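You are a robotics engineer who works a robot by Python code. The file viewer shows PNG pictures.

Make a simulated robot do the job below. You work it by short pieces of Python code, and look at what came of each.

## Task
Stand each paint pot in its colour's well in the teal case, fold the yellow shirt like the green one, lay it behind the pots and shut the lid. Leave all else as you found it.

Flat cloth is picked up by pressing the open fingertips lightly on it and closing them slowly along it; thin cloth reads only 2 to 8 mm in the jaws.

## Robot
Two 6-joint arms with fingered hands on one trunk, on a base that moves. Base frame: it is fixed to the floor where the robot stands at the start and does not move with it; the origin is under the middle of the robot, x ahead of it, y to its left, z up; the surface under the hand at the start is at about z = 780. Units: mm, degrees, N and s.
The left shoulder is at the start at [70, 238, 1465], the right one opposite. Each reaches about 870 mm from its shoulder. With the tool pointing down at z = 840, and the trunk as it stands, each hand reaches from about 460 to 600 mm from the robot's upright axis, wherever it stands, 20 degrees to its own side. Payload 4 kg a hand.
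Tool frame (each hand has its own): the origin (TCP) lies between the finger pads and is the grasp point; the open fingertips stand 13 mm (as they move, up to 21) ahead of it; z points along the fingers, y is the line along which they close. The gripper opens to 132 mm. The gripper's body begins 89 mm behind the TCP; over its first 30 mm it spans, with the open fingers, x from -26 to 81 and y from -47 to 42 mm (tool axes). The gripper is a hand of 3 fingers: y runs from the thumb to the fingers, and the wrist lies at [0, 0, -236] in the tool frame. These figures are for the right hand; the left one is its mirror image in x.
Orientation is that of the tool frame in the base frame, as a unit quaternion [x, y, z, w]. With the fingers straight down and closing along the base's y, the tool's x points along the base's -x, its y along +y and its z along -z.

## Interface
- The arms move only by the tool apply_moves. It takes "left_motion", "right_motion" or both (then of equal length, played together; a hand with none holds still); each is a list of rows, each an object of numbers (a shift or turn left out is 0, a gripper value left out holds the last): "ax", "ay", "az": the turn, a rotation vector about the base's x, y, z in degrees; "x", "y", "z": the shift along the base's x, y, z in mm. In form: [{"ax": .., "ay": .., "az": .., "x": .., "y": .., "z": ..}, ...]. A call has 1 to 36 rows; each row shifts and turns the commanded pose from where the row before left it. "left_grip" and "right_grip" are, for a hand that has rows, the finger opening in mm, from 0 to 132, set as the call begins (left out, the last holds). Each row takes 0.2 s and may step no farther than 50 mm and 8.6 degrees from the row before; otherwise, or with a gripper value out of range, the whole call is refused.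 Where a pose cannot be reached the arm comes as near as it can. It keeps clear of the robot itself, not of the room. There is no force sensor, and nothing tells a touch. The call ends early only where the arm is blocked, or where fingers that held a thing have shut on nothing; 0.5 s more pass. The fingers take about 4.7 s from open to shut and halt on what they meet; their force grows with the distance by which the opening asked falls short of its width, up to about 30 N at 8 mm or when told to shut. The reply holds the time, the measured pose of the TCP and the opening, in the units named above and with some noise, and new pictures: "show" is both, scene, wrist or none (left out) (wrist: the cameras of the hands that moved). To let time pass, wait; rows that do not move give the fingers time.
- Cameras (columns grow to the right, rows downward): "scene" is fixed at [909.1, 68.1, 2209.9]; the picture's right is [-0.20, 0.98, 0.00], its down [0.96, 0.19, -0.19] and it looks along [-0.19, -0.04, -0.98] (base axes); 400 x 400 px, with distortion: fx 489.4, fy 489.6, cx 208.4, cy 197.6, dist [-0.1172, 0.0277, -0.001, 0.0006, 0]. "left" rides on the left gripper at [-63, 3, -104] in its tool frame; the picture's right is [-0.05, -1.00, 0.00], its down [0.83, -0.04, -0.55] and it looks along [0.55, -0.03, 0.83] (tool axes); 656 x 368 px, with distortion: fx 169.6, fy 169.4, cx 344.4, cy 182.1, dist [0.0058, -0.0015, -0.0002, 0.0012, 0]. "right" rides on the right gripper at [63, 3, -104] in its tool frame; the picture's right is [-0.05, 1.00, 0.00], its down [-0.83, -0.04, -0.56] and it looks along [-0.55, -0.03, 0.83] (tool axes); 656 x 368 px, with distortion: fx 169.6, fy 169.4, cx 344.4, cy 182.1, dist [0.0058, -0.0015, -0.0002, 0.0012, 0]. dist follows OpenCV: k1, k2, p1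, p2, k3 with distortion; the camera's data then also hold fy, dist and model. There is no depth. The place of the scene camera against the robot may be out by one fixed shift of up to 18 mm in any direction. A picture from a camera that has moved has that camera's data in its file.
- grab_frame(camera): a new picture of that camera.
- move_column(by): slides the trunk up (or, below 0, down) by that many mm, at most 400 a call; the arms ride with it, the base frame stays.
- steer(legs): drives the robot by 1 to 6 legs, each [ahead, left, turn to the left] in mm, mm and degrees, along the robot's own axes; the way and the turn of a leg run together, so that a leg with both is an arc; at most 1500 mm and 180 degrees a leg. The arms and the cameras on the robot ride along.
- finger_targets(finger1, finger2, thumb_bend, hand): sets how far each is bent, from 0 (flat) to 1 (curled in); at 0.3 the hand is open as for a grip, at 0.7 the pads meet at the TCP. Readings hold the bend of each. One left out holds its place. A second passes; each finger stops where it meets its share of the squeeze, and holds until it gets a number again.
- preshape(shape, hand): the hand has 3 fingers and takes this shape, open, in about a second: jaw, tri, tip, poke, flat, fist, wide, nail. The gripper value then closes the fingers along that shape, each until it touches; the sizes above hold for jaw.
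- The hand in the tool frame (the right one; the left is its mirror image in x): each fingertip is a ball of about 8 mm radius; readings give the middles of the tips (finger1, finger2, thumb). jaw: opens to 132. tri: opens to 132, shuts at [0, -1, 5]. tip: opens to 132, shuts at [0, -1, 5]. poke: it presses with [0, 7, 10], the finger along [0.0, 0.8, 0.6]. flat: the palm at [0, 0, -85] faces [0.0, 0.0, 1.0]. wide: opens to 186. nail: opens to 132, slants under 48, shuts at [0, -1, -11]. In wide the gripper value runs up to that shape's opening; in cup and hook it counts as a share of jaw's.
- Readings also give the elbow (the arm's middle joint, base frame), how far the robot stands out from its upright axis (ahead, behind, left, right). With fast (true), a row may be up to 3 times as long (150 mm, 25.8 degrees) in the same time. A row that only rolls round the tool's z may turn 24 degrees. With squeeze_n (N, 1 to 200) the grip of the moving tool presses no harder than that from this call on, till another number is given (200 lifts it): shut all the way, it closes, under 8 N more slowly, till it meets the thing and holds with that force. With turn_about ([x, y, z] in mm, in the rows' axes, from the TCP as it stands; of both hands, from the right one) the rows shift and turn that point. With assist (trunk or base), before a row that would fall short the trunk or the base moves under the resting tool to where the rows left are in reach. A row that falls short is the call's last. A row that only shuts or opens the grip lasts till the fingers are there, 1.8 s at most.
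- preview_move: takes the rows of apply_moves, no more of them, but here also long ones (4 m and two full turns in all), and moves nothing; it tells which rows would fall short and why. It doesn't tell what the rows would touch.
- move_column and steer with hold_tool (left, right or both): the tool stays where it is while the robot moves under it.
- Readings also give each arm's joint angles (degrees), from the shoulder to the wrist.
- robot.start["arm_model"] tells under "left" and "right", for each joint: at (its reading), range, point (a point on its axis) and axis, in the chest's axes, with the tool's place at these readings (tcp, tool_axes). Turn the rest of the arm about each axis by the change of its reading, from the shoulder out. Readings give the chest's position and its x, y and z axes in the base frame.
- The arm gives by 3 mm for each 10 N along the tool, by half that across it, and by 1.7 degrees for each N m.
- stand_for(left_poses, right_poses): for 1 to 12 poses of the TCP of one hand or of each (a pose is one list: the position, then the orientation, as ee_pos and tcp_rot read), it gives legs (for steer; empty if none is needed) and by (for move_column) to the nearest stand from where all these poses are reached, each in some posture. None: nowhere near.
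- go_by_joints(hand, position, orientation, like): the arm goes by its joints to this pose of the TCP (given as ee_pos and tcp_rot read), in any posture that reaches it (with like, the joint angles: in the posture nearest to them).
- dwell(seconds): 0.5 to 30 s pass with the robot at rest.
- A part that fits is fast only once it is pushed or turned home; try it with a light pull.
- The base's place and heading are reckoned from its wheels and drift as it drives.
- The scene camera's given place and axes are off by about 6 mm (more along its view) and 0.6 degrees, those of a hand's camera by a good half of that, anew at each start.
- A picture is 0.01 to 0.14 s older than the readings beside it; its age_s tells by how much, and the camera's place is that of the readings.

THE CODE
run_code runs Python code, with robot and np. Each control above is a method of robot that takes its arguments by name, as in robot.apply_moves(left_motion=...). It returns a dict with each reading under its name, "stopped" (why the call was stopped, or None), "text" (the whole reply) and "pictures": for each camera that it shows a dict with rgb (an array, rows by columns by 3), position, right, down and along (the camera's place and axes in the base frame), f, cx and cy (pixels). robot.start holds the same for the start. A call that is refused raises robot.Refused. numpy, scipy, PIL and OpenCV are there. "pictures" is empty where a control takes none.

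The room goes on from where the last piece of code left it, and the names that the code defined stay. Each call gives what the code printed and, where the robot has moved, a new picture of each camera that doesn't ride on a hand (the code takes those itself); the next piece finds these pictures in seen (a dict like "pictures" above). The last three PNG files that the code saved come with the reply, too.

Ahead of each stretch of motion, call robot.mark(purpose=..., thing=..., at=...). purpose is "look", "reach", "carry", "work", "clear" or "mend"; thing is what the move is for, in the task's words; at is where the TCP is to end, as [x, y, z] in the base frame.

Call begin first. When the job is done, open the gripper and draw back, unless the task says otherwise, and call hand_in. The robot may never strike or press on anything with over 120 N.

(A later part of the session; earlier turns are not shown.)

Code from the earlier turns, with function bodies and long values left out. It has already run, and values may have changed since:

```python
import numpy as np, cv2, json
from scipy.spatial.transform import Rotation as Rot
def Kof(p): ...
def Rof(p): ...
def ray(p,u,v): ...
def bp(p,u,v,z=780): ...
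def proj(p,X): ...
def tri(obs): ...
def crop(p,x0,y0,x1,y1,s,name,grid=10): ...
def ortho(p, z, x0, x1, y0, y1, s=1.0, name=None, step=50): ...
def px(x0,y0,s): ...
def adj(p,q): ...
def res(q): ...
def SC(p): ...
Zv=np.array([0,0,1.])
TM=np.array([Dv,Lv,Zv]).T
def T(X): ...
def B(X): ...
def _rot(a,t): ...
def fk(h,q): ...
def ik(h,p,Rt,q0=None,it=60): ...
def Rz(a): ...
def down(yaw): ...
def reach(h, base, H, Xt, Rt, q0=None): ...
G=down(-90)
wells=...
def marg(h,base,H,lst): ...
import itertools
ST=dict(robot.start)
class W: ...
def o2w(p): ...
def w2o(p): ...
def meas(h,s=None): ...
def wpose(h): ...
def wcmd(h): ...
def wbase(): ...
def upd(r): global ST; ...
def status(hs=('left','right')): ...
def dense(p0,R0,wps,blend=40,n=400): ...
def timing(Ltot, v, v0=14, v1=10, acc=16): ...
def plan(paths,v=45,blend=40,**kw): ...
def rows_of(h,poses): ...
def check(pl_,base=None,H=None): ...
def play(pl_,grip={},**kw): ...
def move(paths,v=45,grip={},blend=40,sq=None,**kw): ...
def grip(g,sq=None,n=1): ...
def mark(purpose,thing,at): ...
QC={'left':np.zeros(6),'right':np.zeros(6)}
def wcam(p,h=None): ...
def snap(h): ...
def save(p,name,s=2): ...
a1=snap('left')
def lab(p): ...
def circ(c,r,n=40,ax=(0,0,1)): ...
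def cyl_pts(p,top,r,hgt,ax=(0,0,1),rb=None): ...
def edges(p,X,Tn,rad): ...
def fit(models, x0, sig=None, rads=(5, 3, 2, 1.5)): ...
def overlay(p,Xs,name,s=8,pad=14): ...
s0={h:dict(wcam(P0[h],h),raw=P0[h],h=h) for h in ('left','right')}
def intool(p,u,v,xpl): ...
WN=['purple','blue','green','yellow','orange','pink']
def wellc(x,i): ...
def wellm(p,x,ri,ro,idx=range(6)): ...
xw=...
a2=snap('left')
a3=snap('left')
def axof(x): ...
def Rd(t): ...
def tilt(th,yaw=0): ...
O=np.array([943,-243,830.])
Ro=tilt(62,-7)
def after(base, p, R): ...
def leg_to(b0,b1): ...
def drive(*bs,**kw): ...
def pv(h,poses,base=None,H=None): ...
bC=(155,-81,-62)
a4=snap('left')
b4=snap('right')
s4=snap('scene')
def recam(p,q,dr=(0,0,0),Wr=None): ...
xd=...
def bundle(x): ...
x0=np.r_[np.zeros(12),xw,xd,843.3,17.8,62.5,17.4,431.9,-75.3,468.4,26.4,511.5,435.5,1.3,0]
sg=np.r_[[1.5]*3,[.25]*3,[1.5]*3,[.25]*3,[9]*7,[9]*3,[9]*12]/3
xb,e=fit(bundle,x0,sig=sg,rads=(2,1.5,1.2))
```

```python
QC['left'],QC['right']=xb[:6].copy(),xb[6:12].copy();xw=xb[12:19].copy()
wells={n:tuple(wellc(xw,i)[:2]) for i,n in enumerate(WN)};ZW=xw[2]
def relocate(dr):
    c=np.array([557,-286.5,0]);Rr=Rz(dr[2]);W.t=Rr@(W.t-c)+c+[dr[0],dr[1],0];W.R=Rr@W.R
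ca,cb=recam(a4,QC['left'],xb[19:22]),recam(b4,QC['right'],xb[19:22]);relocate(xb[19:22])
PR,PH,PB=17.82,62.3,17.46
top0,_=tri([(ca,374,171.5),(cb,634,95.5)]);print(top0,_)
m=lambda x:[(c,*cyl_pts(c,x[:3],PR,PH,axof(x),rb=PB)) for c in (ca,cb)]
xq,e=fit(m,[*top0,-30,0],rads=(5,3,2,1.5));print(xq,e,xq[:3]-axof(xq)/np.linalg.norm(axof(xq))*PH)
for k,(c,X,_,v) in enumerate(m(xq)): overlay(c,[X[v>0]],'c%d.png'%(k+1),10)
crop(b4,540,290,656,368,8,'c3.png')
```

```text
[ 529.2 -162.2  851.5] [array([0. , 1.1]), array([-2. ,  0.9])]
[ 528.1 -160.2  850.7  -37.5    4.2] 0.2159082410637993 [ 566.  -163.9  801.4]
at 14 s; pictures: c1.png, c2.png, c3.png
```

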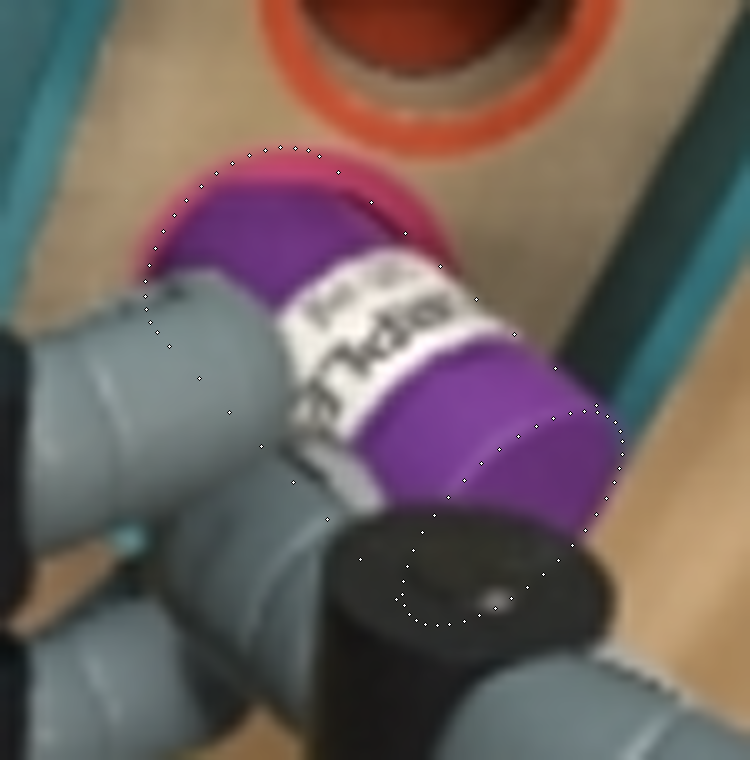

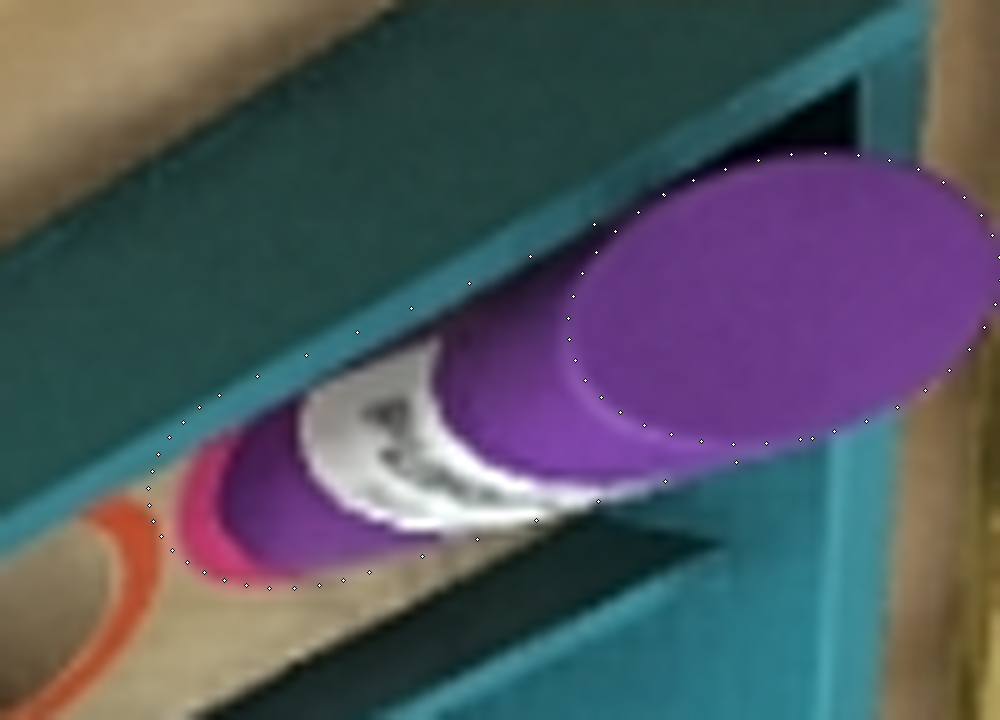

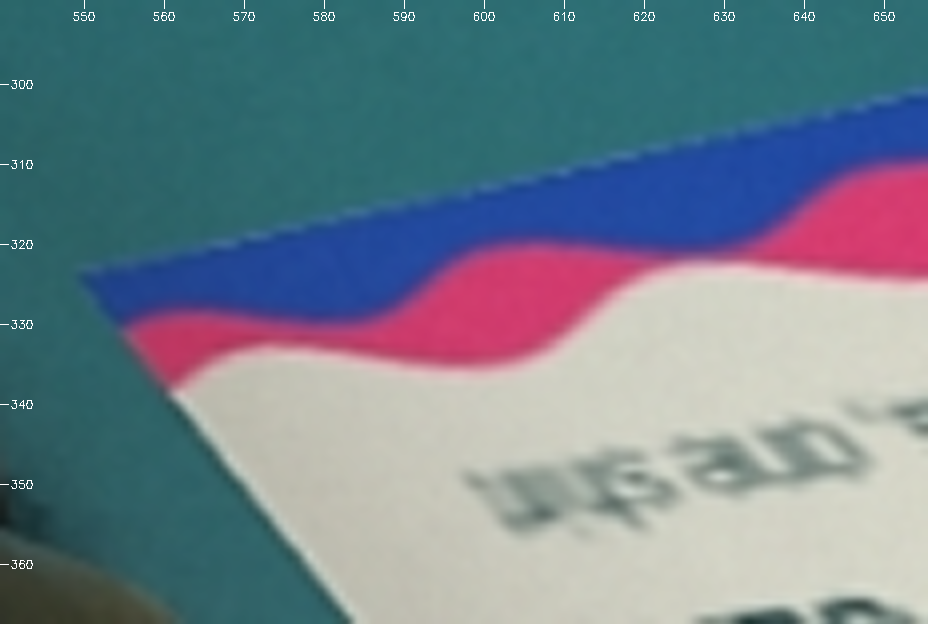

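```python
import os
print(os.getcwd(),sorted(os.listdir('.')))
def m(x):
    o=[]
    for c in (ca,cb):
        X,Tn,v=cyl_pts(c,x[:3],PR,PH,axof(x),rb=PB);v[40:80]=0;v[85:88]=0;v[93:96]=0;o.append((c,X,Tn,v))
    return o
xq,e=fit(m,xq,rads=(3,2,1.5));axq=axof(xq)/np.linalg.norm(axof(xq));print(xq,e,xq[:3]-axq*PH)
for k,(c,X,_,v) in enumerate(m(xq)): overlay(c,[X[v>0]],'c%d.png'%(k+1),10)
print(proj(s4,[T([487.9,174.2,z]) for z in (939,877)]))
for n,(u,v) in dict(wall_in=(378,159),wall_out=(399,140),div=(325,137)).items(): print(n,bp(ca,u,v,836 if n!='div' else 826))
print('corner',bp(cb,648.5,64.3,836),bp(cb,641.2,72.5,836))
```

```text
/workdir/runs/start0 ['.link', '.mark', '.new', '.shown', 'c1.png', 'c2.png', 'c3.png', 'left.png', 'now.json', 'o1.png', 'o2.png', 'pics', 'printed.txt', 'right.png', 'scene.png']
[ 527.7 -160.6  851.1  -39.     3. ] 0.15647867485945957 [ 566.8 -163.2  802.7]
[[280.7 145.7]
 [277.7 152. ]]
wall_in [ 527.4 -175.4  836. ]
wall_out [ 515.1 -207.5  836. ]
div [ 601.1 -175.2  826. ]
corner [ 511.2 -131.6  836. ] [ 516.9 -138.   836. ]
at 14 s; pictures: c1.png, c2.png
```

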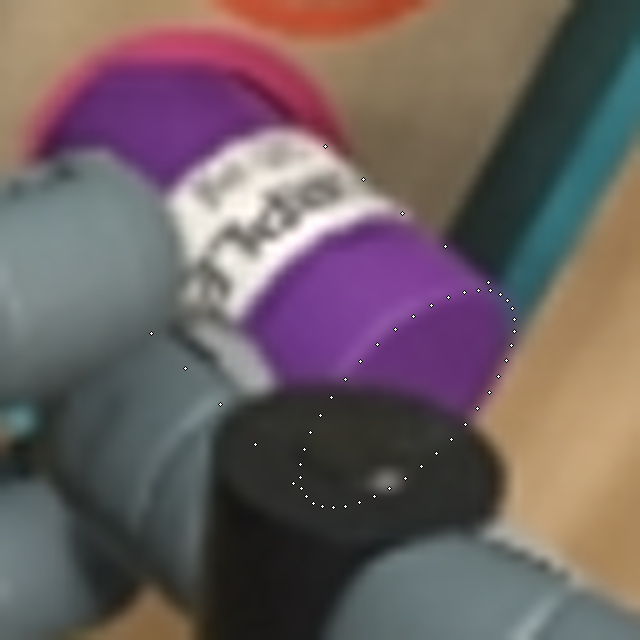

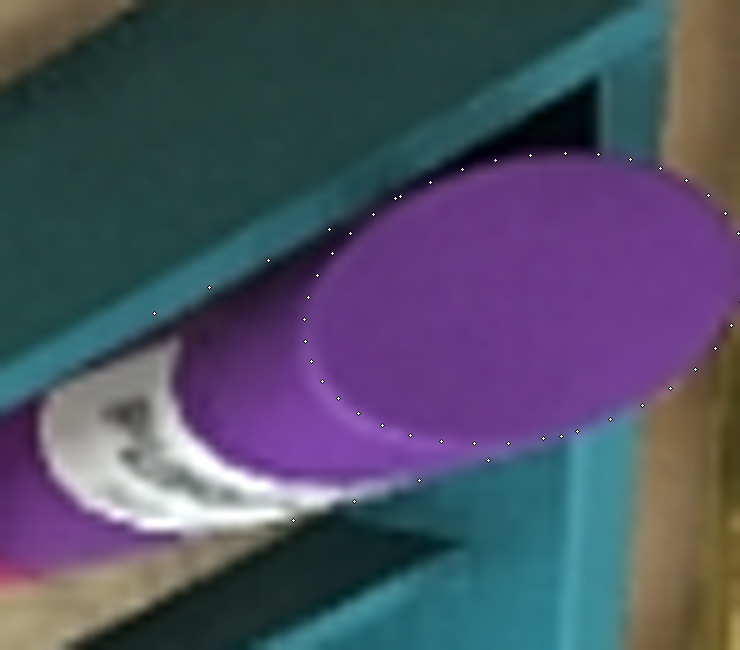

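```python
def segpts(a,b,n=6): return np.array([a+(b-a)*t for t in np.linspace(0,1,n)])
def hand_pts(h,yf1,yf2,yt):
    P_=[]
    for x,y in ((-12,yf1),(12,yf2)):
        tip=np.array([x,y,5.5]);dip=np.array([x,y+np.interp(y,[23,38],[14,10]),-19.]);pip=np.array([x,np.interp(y,[23,38],[46,51]),-53.])
        P_+= [np.c_[segpts(tip,dip),np.linspace(8,9.8,6)],np.c_[segpts(dip,pip),np.linspace(10,12,6)]]
    tip=np.array([0,-yt,3.4]);dip=np.array([0,-yt-np.interp(yt,[23,40],[8,3]),-21.]);pip=np.array([0,-np.interp(yt,[23,40],[49,56]),-51.])
    P_+=[np.c_[segpts(tip,dip),np.linspace(8,9.8,6)],np.c_[segpts(dip,pip),np.linspace(10,12,6)]]
    return np.concatenate(P_)
BOX=[((511,-443,780),(517.8,-131,836.3)),((511,-138.2,780),(855,-131,836.3)),((511,-443,780),(855,-436,836.3)),((595,-443,780),(601,-131,826)),((511,-443,780),(601,-131,808)),((848,-443,780),(855,-131,836.3))]
def clear(p,R,HP,boxes=BOX):
    X=p+HP[:,:3]@R.T;return min((np.linalg.norm(np.maximum(np.maximum(np.array(lo)-X,X-np.array(hi)),0),axis=1)-HP[:,3]).min() for lo,hi in boxes)
uq=np.array([1,0,0.])-axq*axq[0];uq/=np.linalg.norm(uq);lq=np.cross(axq,uq)
def gpose(s,al,th):
    y=np.cos(np.radians(al))*uq+np.sin(np.radians(al))*lq;z=Rot.from_rotvec(y*np.radians(th)).apply(-axq);R=np.array([np.cross(y,z),y,z]).T
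    return xq[:3]-axq*s-R@[0,1.2,4.5],R
out=[]
for s in np.arange(9,17,1.):
  for al in range(50,92,3):
    for th in range(10,62,4):
        p,R=gpose(s,al,th);yf=1.2+np.sqrt(25.3**2-(12*np.cos(np.radians(th)))**2)
        c=min(clear(p,R,hand_pts('left',yf+o,yf+o,24.1+o)) for o in (0,5))
        out.append((round(s-12*np.sin(np.radians(th)),1),round(c,1),s,al,th))
for cmin in (1,2,3): print(cmin,[tuple(float(t) for t in o) for o in sorted([o for o in out if o[1]>=cmin])[::-1][:5]])
print(gpose(12,68,34))
```

```text
1 [(2.6, 1.1, 10.0, 71.0, 38.0), (2.0, 1.2, 10.0, 71.0, 42.0), (1.6, 1.6, 9.0, 74.0, 38.0), (1.0, 1.3, 9.0, 74.0, 42.0), (1.0, 1.0, 9.0, 71.0, 42.0)]
2 []
3 []
(array([ 534.4, -162.9,  846. ]), array([[-0.9,  0.3,  0.1],
       [ 0.3,  0.9,  0.2],
       [-0.1,  0.2, -1. ]]))
at 14 s; pictures: none, as the robot has not moved
```

```python
def gpose2(s,al,th,xf):
    # pinch line (thumb -> active finger) through the axis at depth s
    n=np.cos(np.radians(al))*uq+np.sin(np.radians(al))*lq;z=Rot.from_rotvec(n*np.radians(th)).apply(-axq);Rn=np.array([np.cross(n,z),n,z]).T
    yy=np.sqrt(50.4**2-144-4.4);nt=np.array([xf,yy,2.1]);nt/=np.linalg.norm(nt);zt=np.array([0,0,1.])-nt*nt[2];zt/=np.linalg.norm(zt)
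    R=Rn@np.array([np.cross(nt,zt),nt,zt]);return xq[:3]-axq*s-R@[xf/2,0,4.45],R,yy/2
def potclear(p,R,HP):
    X=p+HP[:,:3]@R.T-xq[:3];t=-X@axq;rad=np.linalg.norm(X+np.outer(t,axq),axis=1)
    return (np.hypot(np.maximum(rad-17.5,0),np.maximum(np.maximum(-t,t-62),0))-HP[:,3]).min()
out=[]
for side in (0,180):
 for xf in (-12,12):
  for s in np.arange(8,17,1.):
   for al in range(56,100,3):
    for th in range(-60,62,10):
        p,R,y=gpose2(s,al+side,th,xf)
        if R[2,2]>-.7: continue
        c=9
        for o in (0,5):
            HP=hand_pts('left',y+(o if xf<0 else 16),y+(o if xf>0 else 16),y+o);c=min(c,clear(p,R,HP))
        out.append((s,round(c,1),side,xf,al,th,round(potclear(p,R,HP),1)))
for cmin in (1,2,3):
  for side in (0,180): print(cmin,[tuple(float(t) for t in o) for o in sorted([o for o in out if o[1]>=cmin and o[2]==side and o[6]>2])[::-1][:4]])
```

```text
1 [(15.0, 1.4, 0.0, -12.0, 62.0, 60.0, 4.6), (15.0, 1.4, 0.0, -12.0, 62.0, 50.0, 4.6), (14.0, 1.4, 0.0, -12.0, 65.0, 60.0, 4.6), (14.0, 1.4, 0.0, -12.0, 65.0, 50.0, 4.6)]
1 [(16.0, 1.0, 180.0, -12.0, 59.0, -60.0, 4.6), (15.0, 1.4, 180.0, -12.0, 62.0, -50.0, 4.6), (15.0, 1.4, 180.0, -12.0, 62.0, -60.0, 4.6), (14.0, 1.4, 180.0, -12.0, 65.0, -40.0, 4.6)]
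2 [(11.0, 2.2, 0.0, -12.0, 71.0, 60.0, 4.6), (11.0, 2.2, 0.0, -12.0, 71.0, 50.0, 4.6), (11.0, 2.2, 0.0, -12.0, 71.0, 40.0, 4.6), (11.0, 2.2, 0.0, -12.0, 71.0, 30.0, 4.6)]
2 [(11.0, 2.2, 180.0, -12.0, 71.0, -20.0, 4.6), (11.0, 2.2, 180.0, -12.0, 71.0, -30.0, 4.6), (11.0, 2.2, 180.0, -12.0, 71.0, -40.0, 4.6), (11.0, 2.2, 180.0, -12.0, 71.0, -50.0, 4.6)]
3 []
3 [(8.0, 3.0, 180.0, -12.0, 74.0, -10.0, 4.6), (8.0, 3.0, 180.0, -12.0, 74.0, -20.0, 4.6), (8.0, 3.0, 180.0, -12.0, 74.0, -30.0, 4.6)]
at 14 s; pictures: none, as the robot has not moved
```

```python
for th in (-15,-20,-25,-30,-40):
    p,R,y=gpose2(13,68+180,th,-12)
    print(th,p,R[:,2],[round(clear(p,R,hand_pts('left',y+o,y+5,y+o)),1) for o in (0,5)],y)
pg,Rg,yg=gpose2(13,248,-25,-12)
def align(a,b):
    c=np.cross(a,b);return Rot.from_rotvec(c/np.linalg.norm(c)*np.arctan2(np.linalg.norm(c),a@b)).as_matrix() if np.linalg.norm(c)>1e-9 else np.eye(3)
Ru=align(axq,Zv)@Rg;yaw=np.degrees(np.arctan2(Ru[1,1],Ru[0,1]));Ru=Rz(-yaw)@Ru;print(yaw,Ru.round(2).tolist())
out=[]
for d,l,a in itertools.product((170,190,210),(-30,-60,-90,-120),(-52,-58,-64)):
    b=(d,l,a)
    m2=marg('left',b,1465,[((*wells['purple'],905),Ru),((*wells['purple'],840),Ru),((455,-150,840),Ru),(pg-Rg[:,2]*70,Rg),(pg,Rg)])
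    if m2<0: continue
    best=(-99,)
    for H in (1220,1260,1300,1340):
        m1=marg('left',b,H,[(O,Ro),(O+[10,150,40],Ro)])
        m3=max(marg('left',b,H2,[((*wells['orange'],z),tilt(62)) for z in (895,835)]) for H2 in (H,1400))
        best=max(best,(min(m1,m3),m1,m3,H))
    out.append(np.round([min(best[0],m2),m2,*best[1:],d,l,a]).tolist())
for o in sorted(out)[::-1][:12]: print(o)
```

```text
-15 [ 539.5 -161.8  847.5] [ 0.4  0.  -0.9] [np.float64(1.2), np.float64(0.6)] 24.452811699270903
-20 [ 540.  -161.9  847.2] [ 0.3  0.  -0.9] [np.float64(1.4), np.float64(1.1)] 24.452811699270903
-25 [ 540.5 -162.   846.8] [ 0.3  0.1 -1. ] [np.float64(1.4), np.float64(1.5)] 24.452811699270903
-30 [ 541.  -162.1  846.4] [ 0.2  0.1 -1. ] [np.float64(1.4), np.float64(1.9)] 24.452811699270903
-40 [ 541.8 -162.2  845.4] [ 0.   0.1 -1. ] [np.float64(1.4), np.float64(2.1)] 24.452811699270903
-97.42180461571466 [[-0.03, 1.0, -0.06], [0.91, 0.0, -0.42], [-0.42, -0.06, -0.91]]
[4.0, 4.0, 5.0, 10.0, 1220.0, 170.0, -90.0, -64.0]
[0.0, 0.0, 11.0, 14.0, 1220.0, 170.0, -60.0, -64.0]
[-1.0, 1.0, -1.0, 12.0, 1220.0, 170.0, -120.0, -58.0]
[-2.0, 8.0, -2.0, 5.0, 1260.0, 170.0, -120.0, -64.0]
[-2.0, 2.0, -2.0, 5.0, 1260.0, 190.0, -120.0, -64.0]
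at 14 s; pictures: none, as the robot has not moved
```

```python
pg,Rg,yg=gpose2(13,248,-28,-12)
bC=(172,-85,-63)
hov=pg-Rg[:,2]*55
print(pv('left',[(hov,Rg),(pg,Rg)],bC)['text'][:200])
mark('mend','purple paint pot',pg)
r=drive(bC,hold_tool='left');status()
a5=snap('left');save(a5,'c1.png')
```

```text
every row is in reach
left fingertips at the last pose, as now bent (base frame): [[423.0, 147.0, 840.0], [443.0, 160.0, 845.0], [430.0, 158.0, 844.0]]
[[101.1, 28.2, -24.84]] 
t 17.9 base [169.9 -84.4 -63.4] chest 1464.9
  left [ 576.4 -190.9  935.9] err [0. 0. 0.] [0. 0. 0.] w 0.0 q [-27.0, 24.3, 0.0, 121.1, 21.2, -91.5, 93.2]
  right [ 197.  -571.4  986.9] err [0. 0. 0.] [0. 0. 0.] w 131.9 q [6.8, -8.4, 0.0, 101.4, -8.9, -108.2, -91.8]
at 18 s; pictures: scene, c1.png
```

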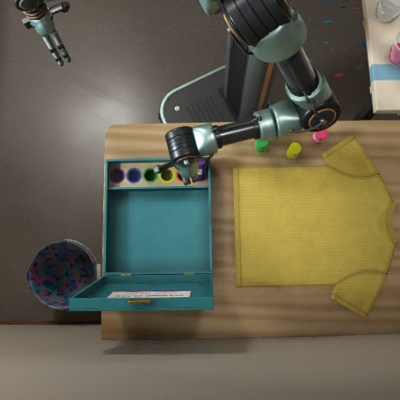

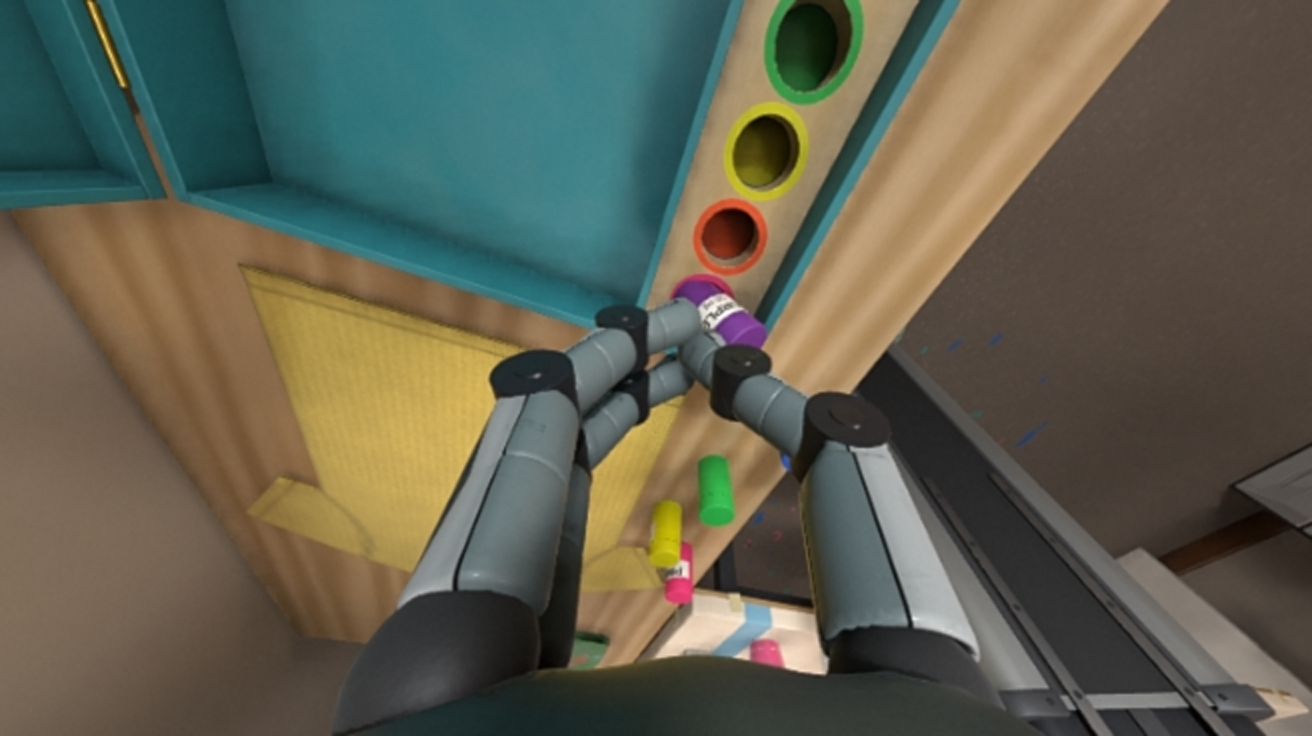

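```python
def locate(p,idx,rads=(5,3,2,1.5),x0=(0,0,0),show=None,apply=True):
    p['W']=(W.R.copy(),W.t.copy())
    xd,e=fit(lambda x:[wellm(recam(p,QC[p['h']],x),xw,xw[5],xw[6],idx)],np.array(x0,float),sig=[20,20,1],rads=rads)
    c=recam(p,QC[p['h']],xd);print('drift',np.round(xd,2).tolist(),round(e,3))
    if show: overlay(c,[wellm(c,xw,xw[5],xw[6],idx)[1]],show)
    if apply: relocate(xd);c['W']=(W.R.copy(),W.t.copy())
    return c
c5=locate(a5,[2,3,4])
pl_=plan({'left':[(hov,Rg)]},v=50);check(pl_)
play(pl_,{'left':44});status(['left']);print(ST['left_fingertips'],ST['left_bend'])
a6=snap('left');save(a6,'c1.png')
```

```text
drift [1.14, -2.61, -0.17] 0.127
left margins [23, 23, 22, 21, 20, 20, 20, 20, 18, 16, 14, 13, 11, 9, 8, 8, 7] q end [-34.1  -1.6   0.  119.9 -14.1 -85.  -30.8]
t 21.6 base [171.7 -85.9 -63.5] chest 1464.9
  left [ 530.1 -167.7  900.3] err [ 0.5 -0.9  0.1] [-0.1  0.1  0. ] w 43.4 q [-34.0, -1.7, 0.0, 120.1, -14.0, -85.2, -31.0]
[[-12.3, 29.4, 4.5], [11.8, 30.0, 6.2], [0.3, -30.7, 4.4]] [0.57, 0.57, 0.57]
at 22 s; pictures: scene, c1.png
```

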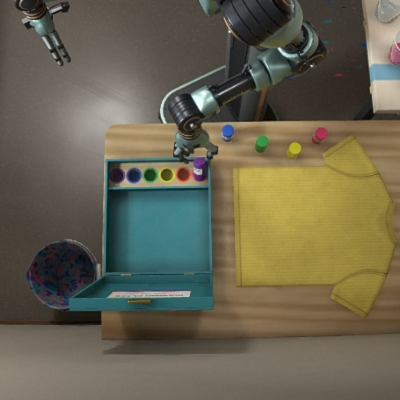

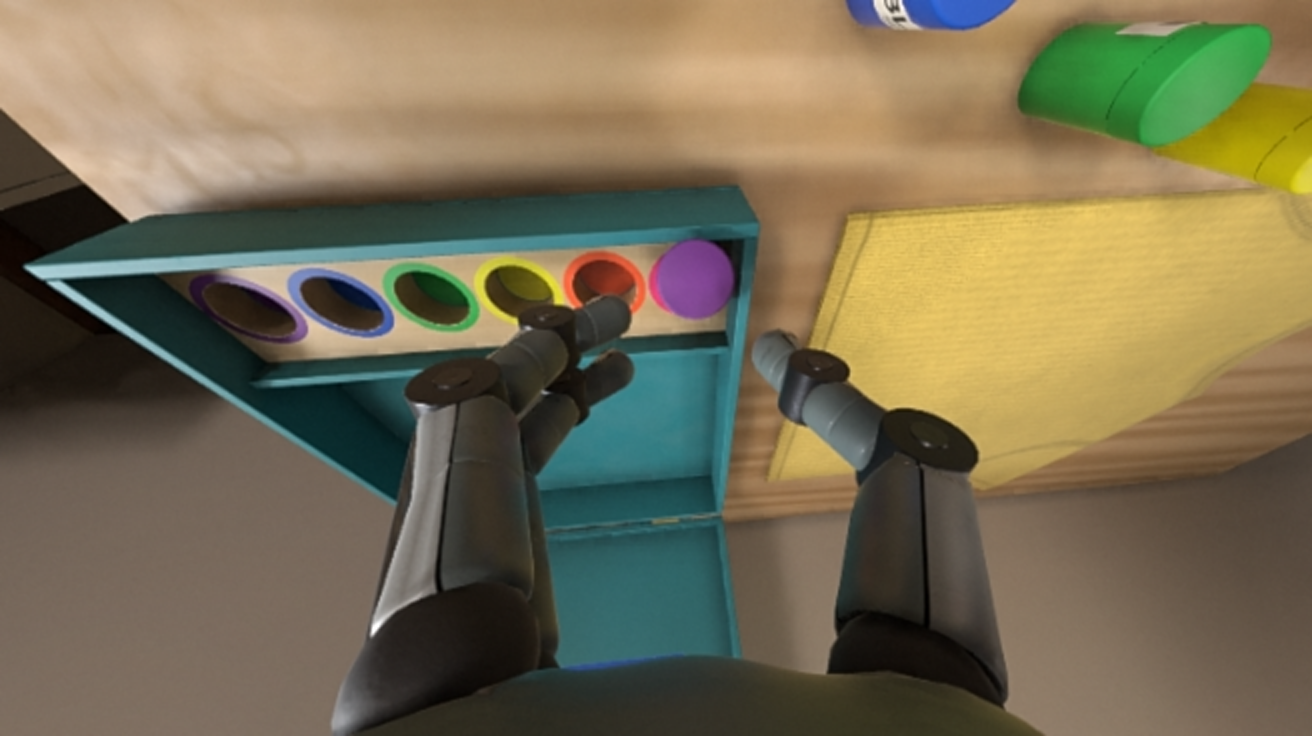

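```python
c6=locate(a6,[0,1,2,3,4],show='c2.png')
def m(x):
    o=[]
    for c in (ca,cb,c5,c6):
        X,Tn,v=cyl_pts(c,x[:3],PR,PH,axof(x),rb=PB);v[40:80]=0;v[85:88]=0;v[93:96]=0
        if c is c6: v[80:]=0
        o.append((c,X,Tn,v))
    return o
xq,e=fit(m,xq,rads=(3,2,1.5));axq=axof(xq)/np.linalg.norm(axof(xq));print(xq,e,xq[:3]-axq*PH)
c,X,_,v=m(xq)[3];overlay(c,[X[v>0]],'c1.png',10,pad=25)
def line(a,b,n=14):
    a=np.array(a,float);b=np.array(b,float);return segpts(a,b,n),np.tile((b-a)/np.linalg.norm(b-a),(n,1))
def walls(x):
    d0,d1,l0,l1,z=x;o=[]
    Ls=[line((d0,-430,z),(d0,-190,z)),line((d1,-430,z),(d1,-190,z)),line((530,l0,z),(840,l0,z)),line((530,l1,z),(840,l1,z))]
    X=np.concatenate([a for a,b in Ls]);Tn=np.concatenate([b for a,b in Ls])
    return [(c,X,Tn,np.ones(len(X))) for c in (c5,c6,cb,recam(s0['left'],QC['left']),recam(s0['right'],QC['right']))]
xl,e=fit(walls,[511,517.5,-131,-138,836],rads=(2,1.5,1.2));print(xl,e)
overlay(c6,[walls(xl)[1][1]],'c3.png')
```

```text
drift [-1.65, 1.6, -0.13] 0.162
[ 528.1 -160.5  851.6  -38.2    3. ] 0.19469410219029493 [ 566.6 -163.1  802.6]
[ 511.2  518.  -129.2 -136.4  834.5] 0.1397622801442749
at 22 s; pictures: c2.png, c1.png, c3.png
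```

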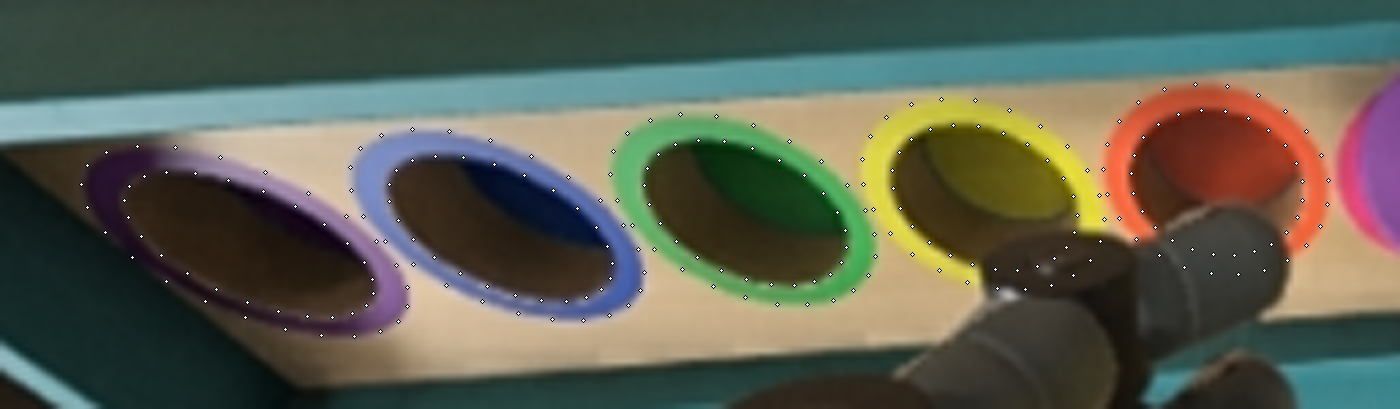

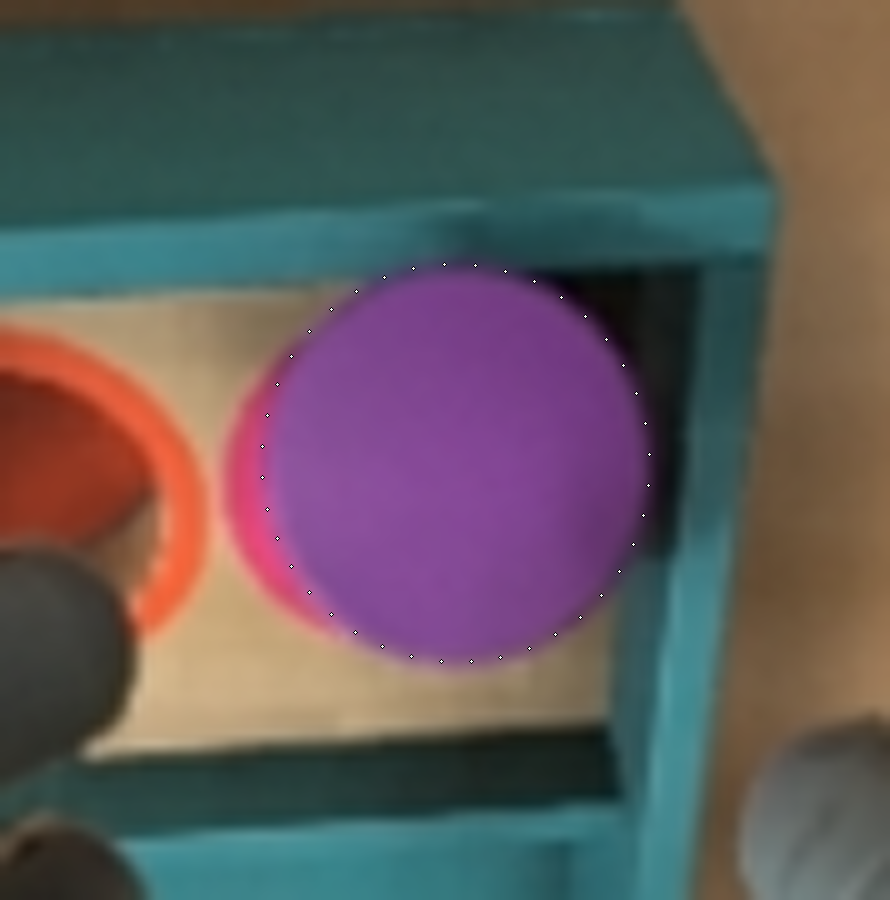

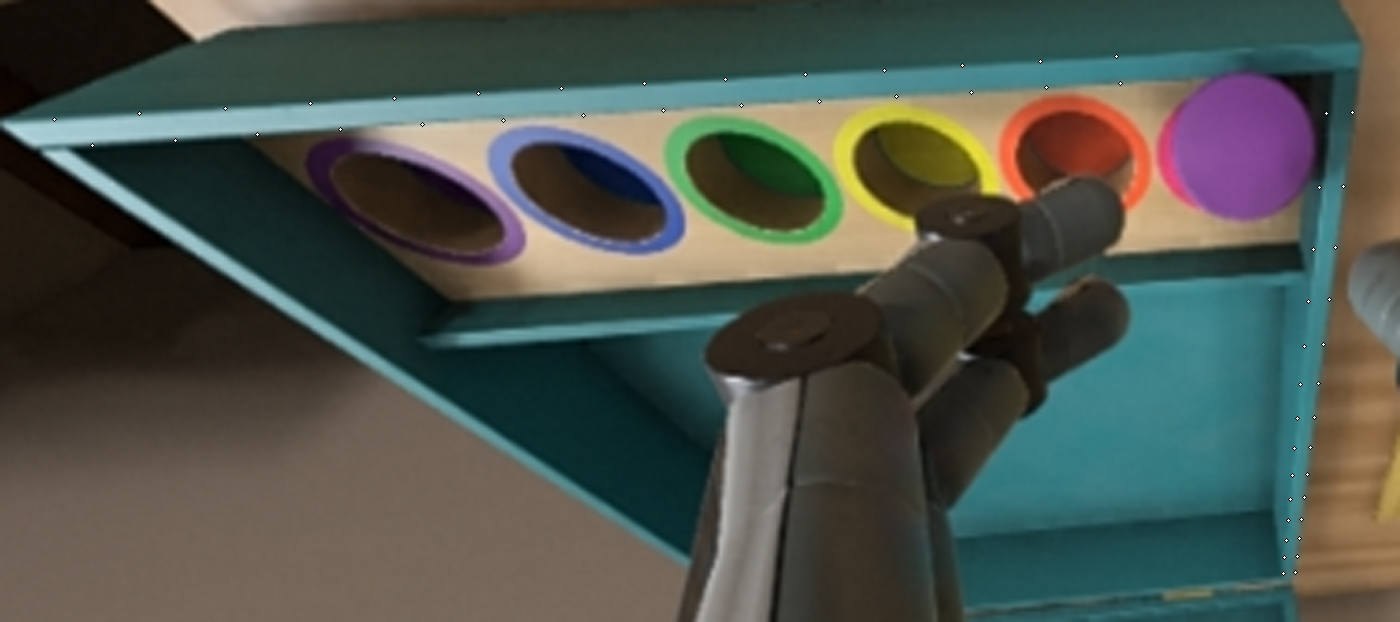

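```python
W5=(W.R.copy(),W.t.copy())
for p in (a5,a6): p['W']=W5
def potlean(c,x,full=True):
    X,Tn,v=cyl_pts(c,x[:3],PR,PH,axof(x),rb=PB);v[40:80]=0;v[85:88]=0;v[93:96]=0
    if not full: v[80:]=0
    return (c,X,Tn,v)
def bundle2(x):
    ms=bundle(x[:34]);ql,qr,w_=x[:6],x[6:12],x[12:19];d2=x[34:37];xp_=x[37:42]
    c5_,c6_=recam(a5,ql,d2),recam(a6,ql,d2)
    ms+=[wellm(c5_,w_,w_[5],w_[6],[2,3,4]),wellm(c6_,w_,w_[5],w_[6],range(5)),potlean(c5_,xp_),potlean(c6_,xp_,False),potlean(recam(a4,ql,x[19:22]),xp_),potlean(recam(b4,qr,x[19:22]),xp_)]
    return ms
x0=np.r_[np.zeros(12),xb[12:],0,0,0,xq];sg=np.r_[[2]*3,[.35]*3,[2]*3,[.35]*3,[9]*30]
xb2,e=fit(bundle2,x0,sig=sg,rads=(2.5,1.5,1.2,1.2));print(np.round(xb2,2).tolist(),e)
```

```text
code12:12: RuntimeWarning: invalid value encountered in sqrt
  v=p['position']-top;v-=ax*(v@ax);dist=np.linalg.norm(v);v/=dist;s=np.cross(ax,v);c=r/dist;sn=np.sqrt(1-c*c)
[-0.85, -0.7, -0.19, 0.09, -0.06, -0.06, 1.14, 0.75, 0.13, 0.02, 0.01, -0.01, 558.2, -285.26, 808.02, -0.06, 49.97, 18.57, 24.1, -0.19, 0.28, -0.07, 843.12, 17.78, 62.13, 17.44, 433.11, -73.73, 469.57, 27.99, 512.02, 434.16, 1.67, 1.47, 2.49, 0.03, 0.09, 529.44, -160.28, 851.53, -37.82, 2.83] 0.12545522337096346
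at 22 s; pictures: none, as the robot has not moved
```

```python
def cyl_pts(p,top,r,hgt,ax=(0,0,1),rb=None):
    ax=np.array(ax,float);ax/=np.linalg.norm(ax);rb=rb or r;top=np.array(top,float)
    a,ta=circ(top,r,40,ax);b,tb=circ(top-ax*hgt,rb,40,ax)
    v=p['position']-top;v-=ax*(v@ax);dist=np.linalg.norm(v);v/=dist;s=np.cross(ax,v);c=min(r/dist,.999);sn=np.sqrt(1-c*c)
    sides=[top-ax*hgt*f+(r+(rb-r)*(f>.2))*(v*c+sg*s*sn) for sg in (1,-1) for f in np.linspace(.05,.95,8)]
    vis=np.r_[np.ones(40),((b-(top-ax*hgt))@v>rb*c),np.ones(16)*(c<.99)]
    return np.r_[a,b,sides],np.r_[ta,tb,np.tile(ax,(16,1))],vis
QC['left'],QC['right']=xb2[:6].copy(),xb2[6:12].copy();xw=xb2[12:19].copy();relocate(xb2[34:37])
wells={n:tuple(wellc(xw,i)[:2]) for i,n in enumerate(WN)};ZW=xw[2]
xq=xb2[37:42].copy();axq=axof(xq)/np.linalg.norm(axof(xq));uq=np.array([1,0,0.])-axq*axq[0];uq/=np.linalg.norm(uq);lq=np.cross(axq,uq)
BOX=[((512.4,-442,780),(519.2,-128.8,835)),((512.4,-135.8,780),(856,-128.8,835)),((512.4,-442,780),(856,-435,835)),((596,-442,780),(602,-129,825)),((512.4,-442,780),(602,-129,808)),((849,-442,780),(856,-129,835))]
for s,al in ((13,68),(14,68),(14,66),(15,66),(15,64),(16,63)):
    p,R,y=gpose2(s,al+180,-28,-12);print(s,al,[round(clear(p,R,hand_pts('left',y+o,y+5,y+o),BOX),1) for o in (0,5)])
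pg,Rg,yg=gpose2(14.5,245,-29,-12);print(pg,[round(min(clear(pg-Rg[:,2]*t,Rg,hand_pts('left',29.5,30,30.5),BOX),potclear(pg-Rg[:,2]*t,Rg,hand_pts('left',29.5,30,30.5))),1) for t in (0,5,10,20,30)])
err=wpose('left')[0]-wcmd('left')[0];print(err)
mark('mend','purple paint pot',pg)
move({'left':[(pg-Rg[:,2]*35-err*.7,Rg),(pg-err*.7,Rg)]},v=20,v1=5);status(['left']);print(wpose('left')[0]-pg)
a7=snap('left');crop(a7,250,90,450,240,6,'c1.png')
c7=a7;x7,e=fit(lambda x:[potlean(c7,x,False)],xq,sig=[2,2,2,2,2],rads=(3,2,1.5));print(x7-xq)
```

```text
13 68 [np.float64(2.9), np.float64(2.4)]
14 68 [np.float64(2.2), np.float64(2.6)]
14 66 [np.float64(2.3), np.float64(1.6)]
15 66 [np.float64(2.0), np.float64(1.9)]
15 64 [np.float64(1.7), np.float64(0.9)]
16 63 [np.float64(1.6), np.float64(0.8)]
[ 543.4 -162.2  845.4] [np.float64(1.3), np.float64(2.1), np.float64(4.1), np.float64(5.9), np.float64(11.1)]
[ 0.5 -0.9  0.1]
t 22.9 base [172.6 -84.1 -63.6] chest 1464.9
  left [ 543.7 -162.3  845.1] err [ 0.6 -0.7 -0.2] [ 0.1 -0.2  0.3] w 43.4 q [-29.5, 1.9, 0.0, 107.5, -10.7, -80.0, -30.3]
[ 0.3 -0.1 -0.3]
[ 0.  -0.2  0.3  0.   0.3]
at 23 s; pictures: scene, c1.png
```

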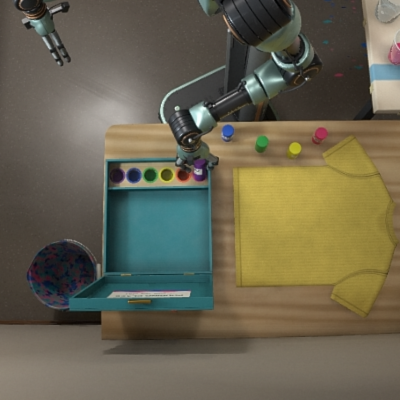

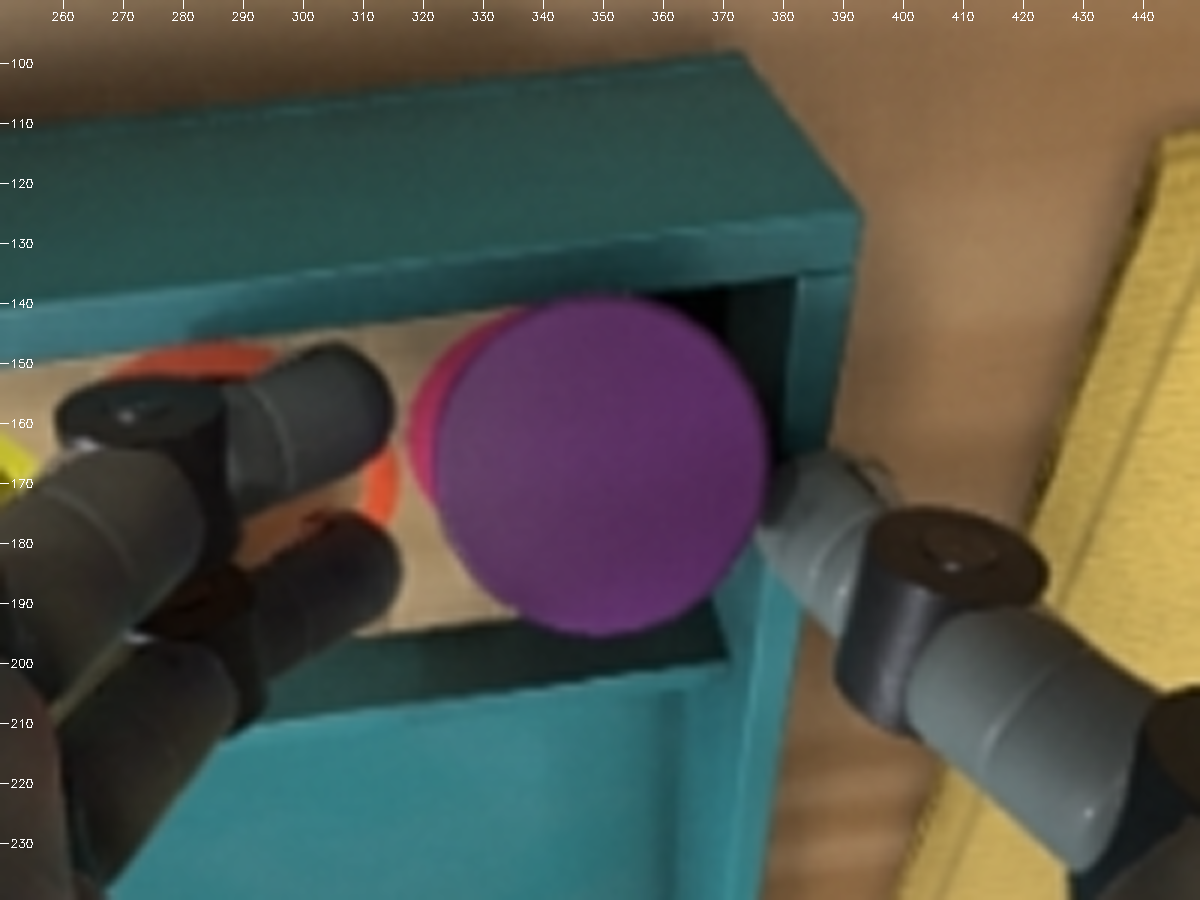

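```python
play({'left':[wcmd('left')]},squeeze_n=22)
r=upd(robot.finger_targets(finger1=0.70,thumb_bend=0.70,hand='left'));status(['left']);print(ST['left_fingertips'],ST['left_bend'],r['text'][:150])
a8=snap('left');print(ST['left_fingertips'],ST['time'])
x8,e=fit(lambda x:[potlean(a8,x,False)],xq,sig=[3,3,3,3,3],rads=(4,3,2,1.5));print(x8-xq)
crop(a8,250,90,450,240,6,'c1.png')
```

```text
t 24.1 base [172.6 -84.  -63.6] chest 1465.0
  left [ 543.4 -159.   848.3] err [0.3 2.5 3. ] [ 0.8 -0.4  0.4] w 33.1 q [-29.5, 1.8, 0.0, 107.9, -11.2, -81.0, -30.5]
[[-12.3, 21.7, 8.2], [11.8, 30.0, 6.2], [0.1, -25.0, 7.8]] [0.61, 0.57, 0.65] time: 24.1
left_ee_pos: [562.8, -38.8, 848.3]
left_tcp_rot: [0.992, 0.049, 0.078, -0.081]
left_width: 33.1
left_shape: fingers
left_bend: [0.61, 0.57,
[[-12.3, 21.7, 8.2], [11.8, 30.0, 6.2], [0.1, -25.0, 7.8]] 24.1
[-0.9  4.6  1.  -0.1 -1. ]
at 24 s; pictures: scene, c1.png
```

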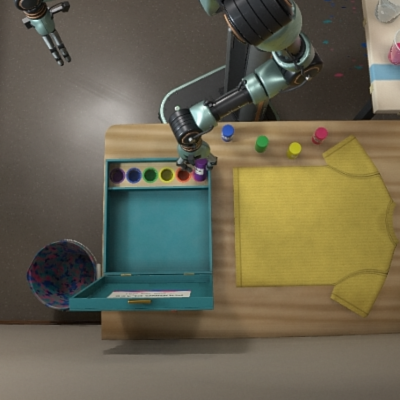

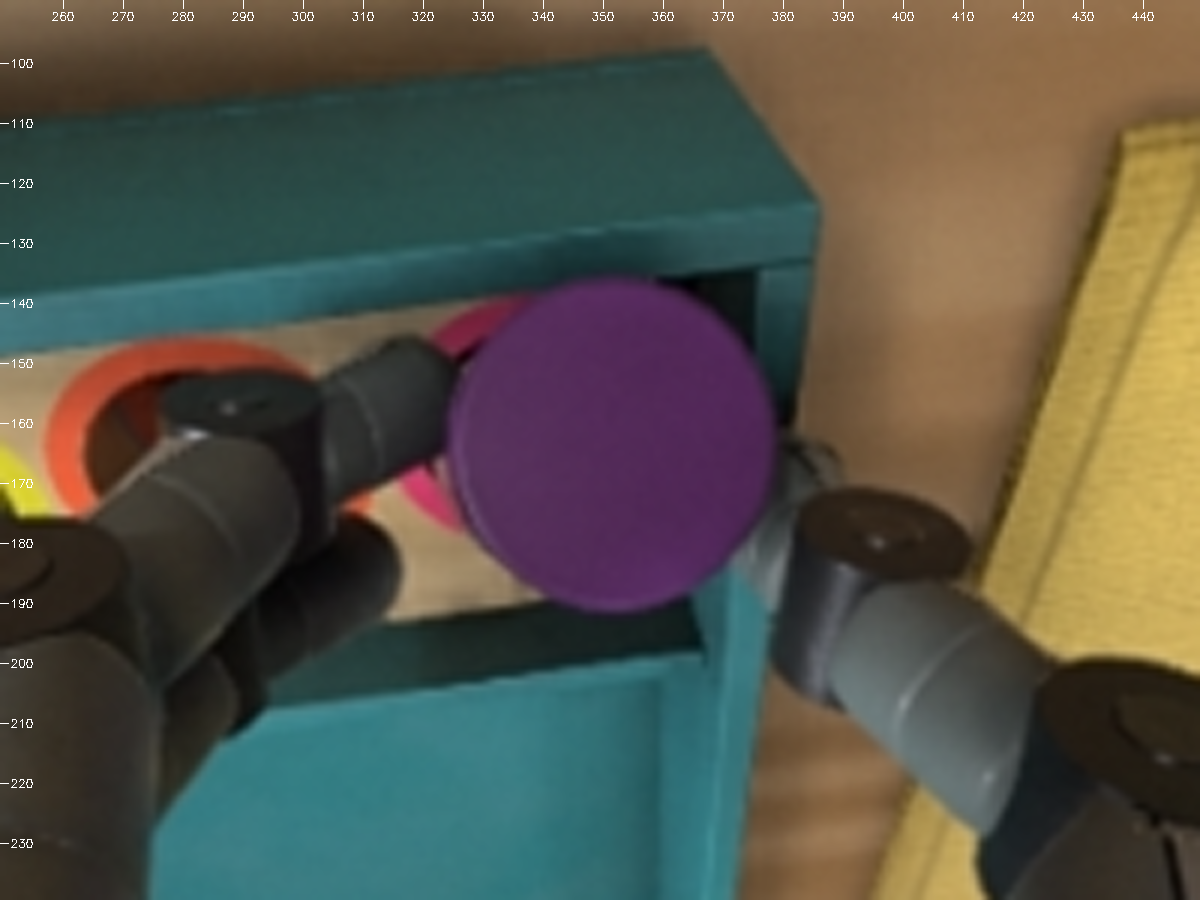

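```python
pc,Rc=wcmd('left');ax8=axof(x8)/np.linalg.norm(axof(x8))
Ru=align(ax8,Zv)@Rc
PIN=np.array([-6,-1.6,8.])
p_up=np.array([556,-170,897.])-Ru@PIN
pl_=plan({'left':[(pc+[-4,0,22],Rc),(p_up,Ru)]},v=36,blend=12,v0=8,acc=10);check(pl_)
mark('mend','purple paint pot',p_up)
play(pl_);status(['left']);print(ST['left_fingertips'],ST['left_bend'])
a9=snap('left')
def inhand(p,x0,full=True,sig=(3,3,3,4,4),rads=(5,3,2,1.5),name=None):
    m=lambda x:[(p,*cyl_pts(p,x[:3],PR,PH,axof(x),rb=PB))] if full else [potlean(p,x,False)]
    x,e=fit(m,np.array(x0,float),sig=sig,rads=rads)
    if name: c,X,_,v=m(x)[0];overlay(c,[X[v>0]],name,8,pad=40)
    return x,e
def carry_x(x,pose0,pose1):
    (p0,R0),(p1,R1)=pose0,pose1;t=p1+R1@R0.T@(x[:3]-p0);a=R1@R0.T@axof(x);return np.r_[t,np.degrees(np.arctan(a[0]/a[2])),np.degrees(np.arctan(a[1]/a[2]))]
def tool_of(p): return o2w(p['tool'][0]),W.R@p['tool'][1]
x90=carry_x(x8,tool_of(a8),tool_of(a9));x9,e=inhand(a9,x90,name='c1.png');print(x90,x9,e)
```

```text
left margins [11, 11, 15, 20, 22, 20, 19, 18, 17, 16, 16] q end [-15.   29.4   0.   95.7  50.5 -99.3 -33.3]
t 26.8 base [172.6 -84.1 -63.6] chest 1464.9
  left [ 565.8 -174.   901.3] err [ 1.2 -0.5  0.3] [-0.1 -0.2  0.1] w 32.4 q [-15.3, 29.5, 0.0, 96.5, 50.5, -99.2, -32.7]
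[[-11.5, 23.7, 9.6], [11.8, 30.0, 6.2], [0.3, -21.5, 7.9]] [0.59, 0.57, 0.67]
[ 556.7 -170.7  913.8    0.2    0.9] [ 555.6 -173.6  911.5   -3.1    3.7] 0.1380832564694177
at 27 s; pictures: scene, c1.png
```

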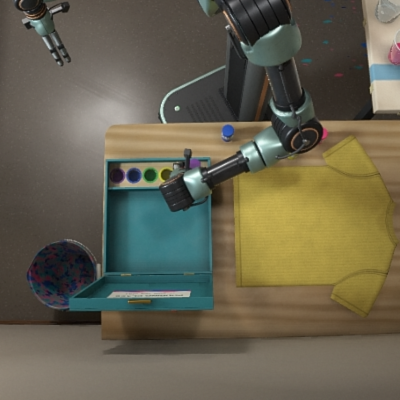

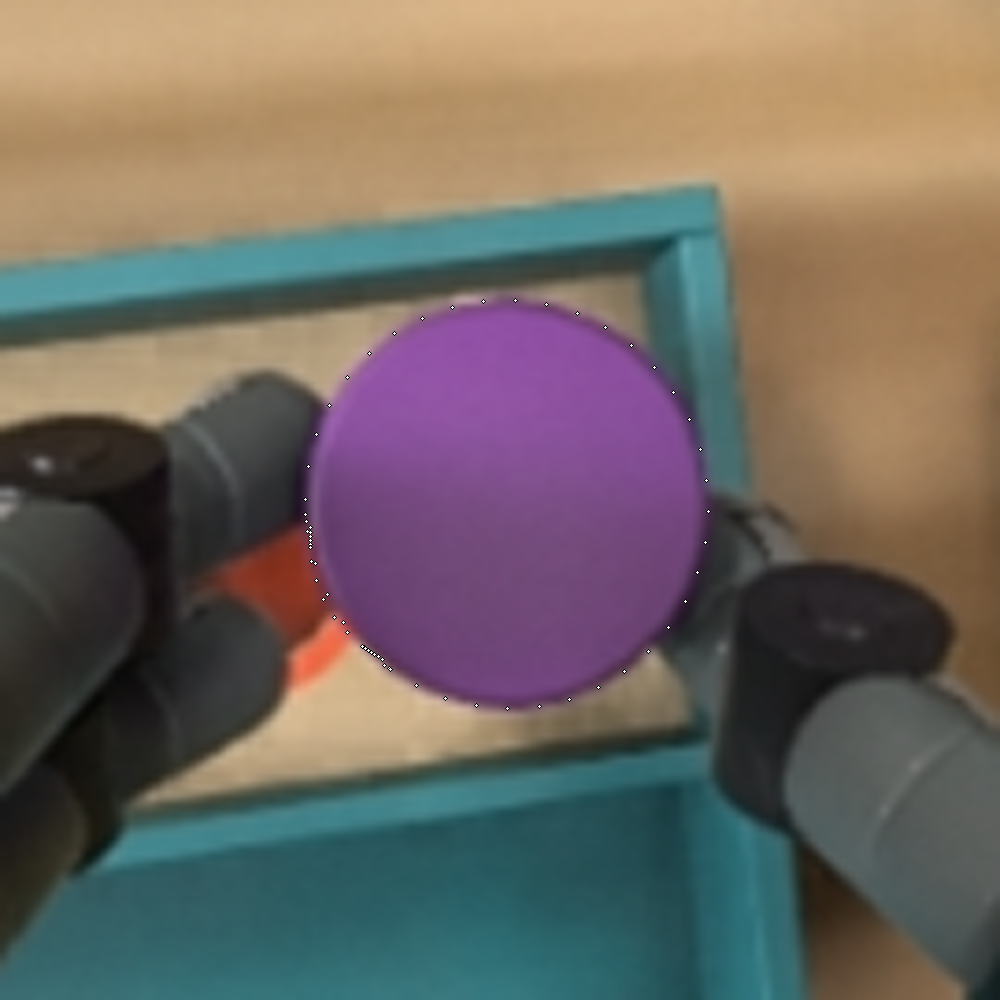

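```python
pc,Rc=wcmd('left');ax9=axof([0,0,0,-1.8,2.2]);ax9/=np.linalg.norm(ax9)
Rs=align(ax9,Zv)@Rc;off=Rs@Rc.T@(pc-x9[:3])
p_dn=np.array([455,-170,842.3])+off
pl_=plan({'left':[(p_dn+[0,0,66],Rs),(p_dn,Rs)]},v=32,blend=22,v0=10,v1=5,acc=10);check(pl_)
mark('mend','purple paint pot',p_dn)
play(pl_);status(['left']);print(ST['left_fingertips'],ST['left_bend'])
a10=snap('left');x100=carry_x(x9,tool_of(a9),tool_of(a10));x10,e=inhand(a10,x100,name='c1.png');print(x100,x10,e)
```

```text
left margins [15, 14, 13, 12, 12, 15, 17, 19, 19] q end [-17.8  11.5   0.   89.9  32.7 -95.7 -37.9]
t 29.0 base [172.6 -84.1 -63.6] chest 1464.8
  left [ 464.1 -170.5  832.1] err [ 0.5 -1.   0.6] [-0.2  0.1  0.1] w 32.4 q [-17.9, 11.5, 0.0, 90.5, 32.9, -95.7, -37.7]
[[-11.5, 23.7, 9.6], [11.8, 30.0, 6.2], [0.3, -21.5, 7.9]] [0.59, 0.57, 0.67]
[ 454.4 -170.4  842.7   -0.9    1.6] [ 454.3 -170.4  842.8   -0.8    1.6] 0.08395767437863046
at 29 s; pictures: scene, c1.png
```

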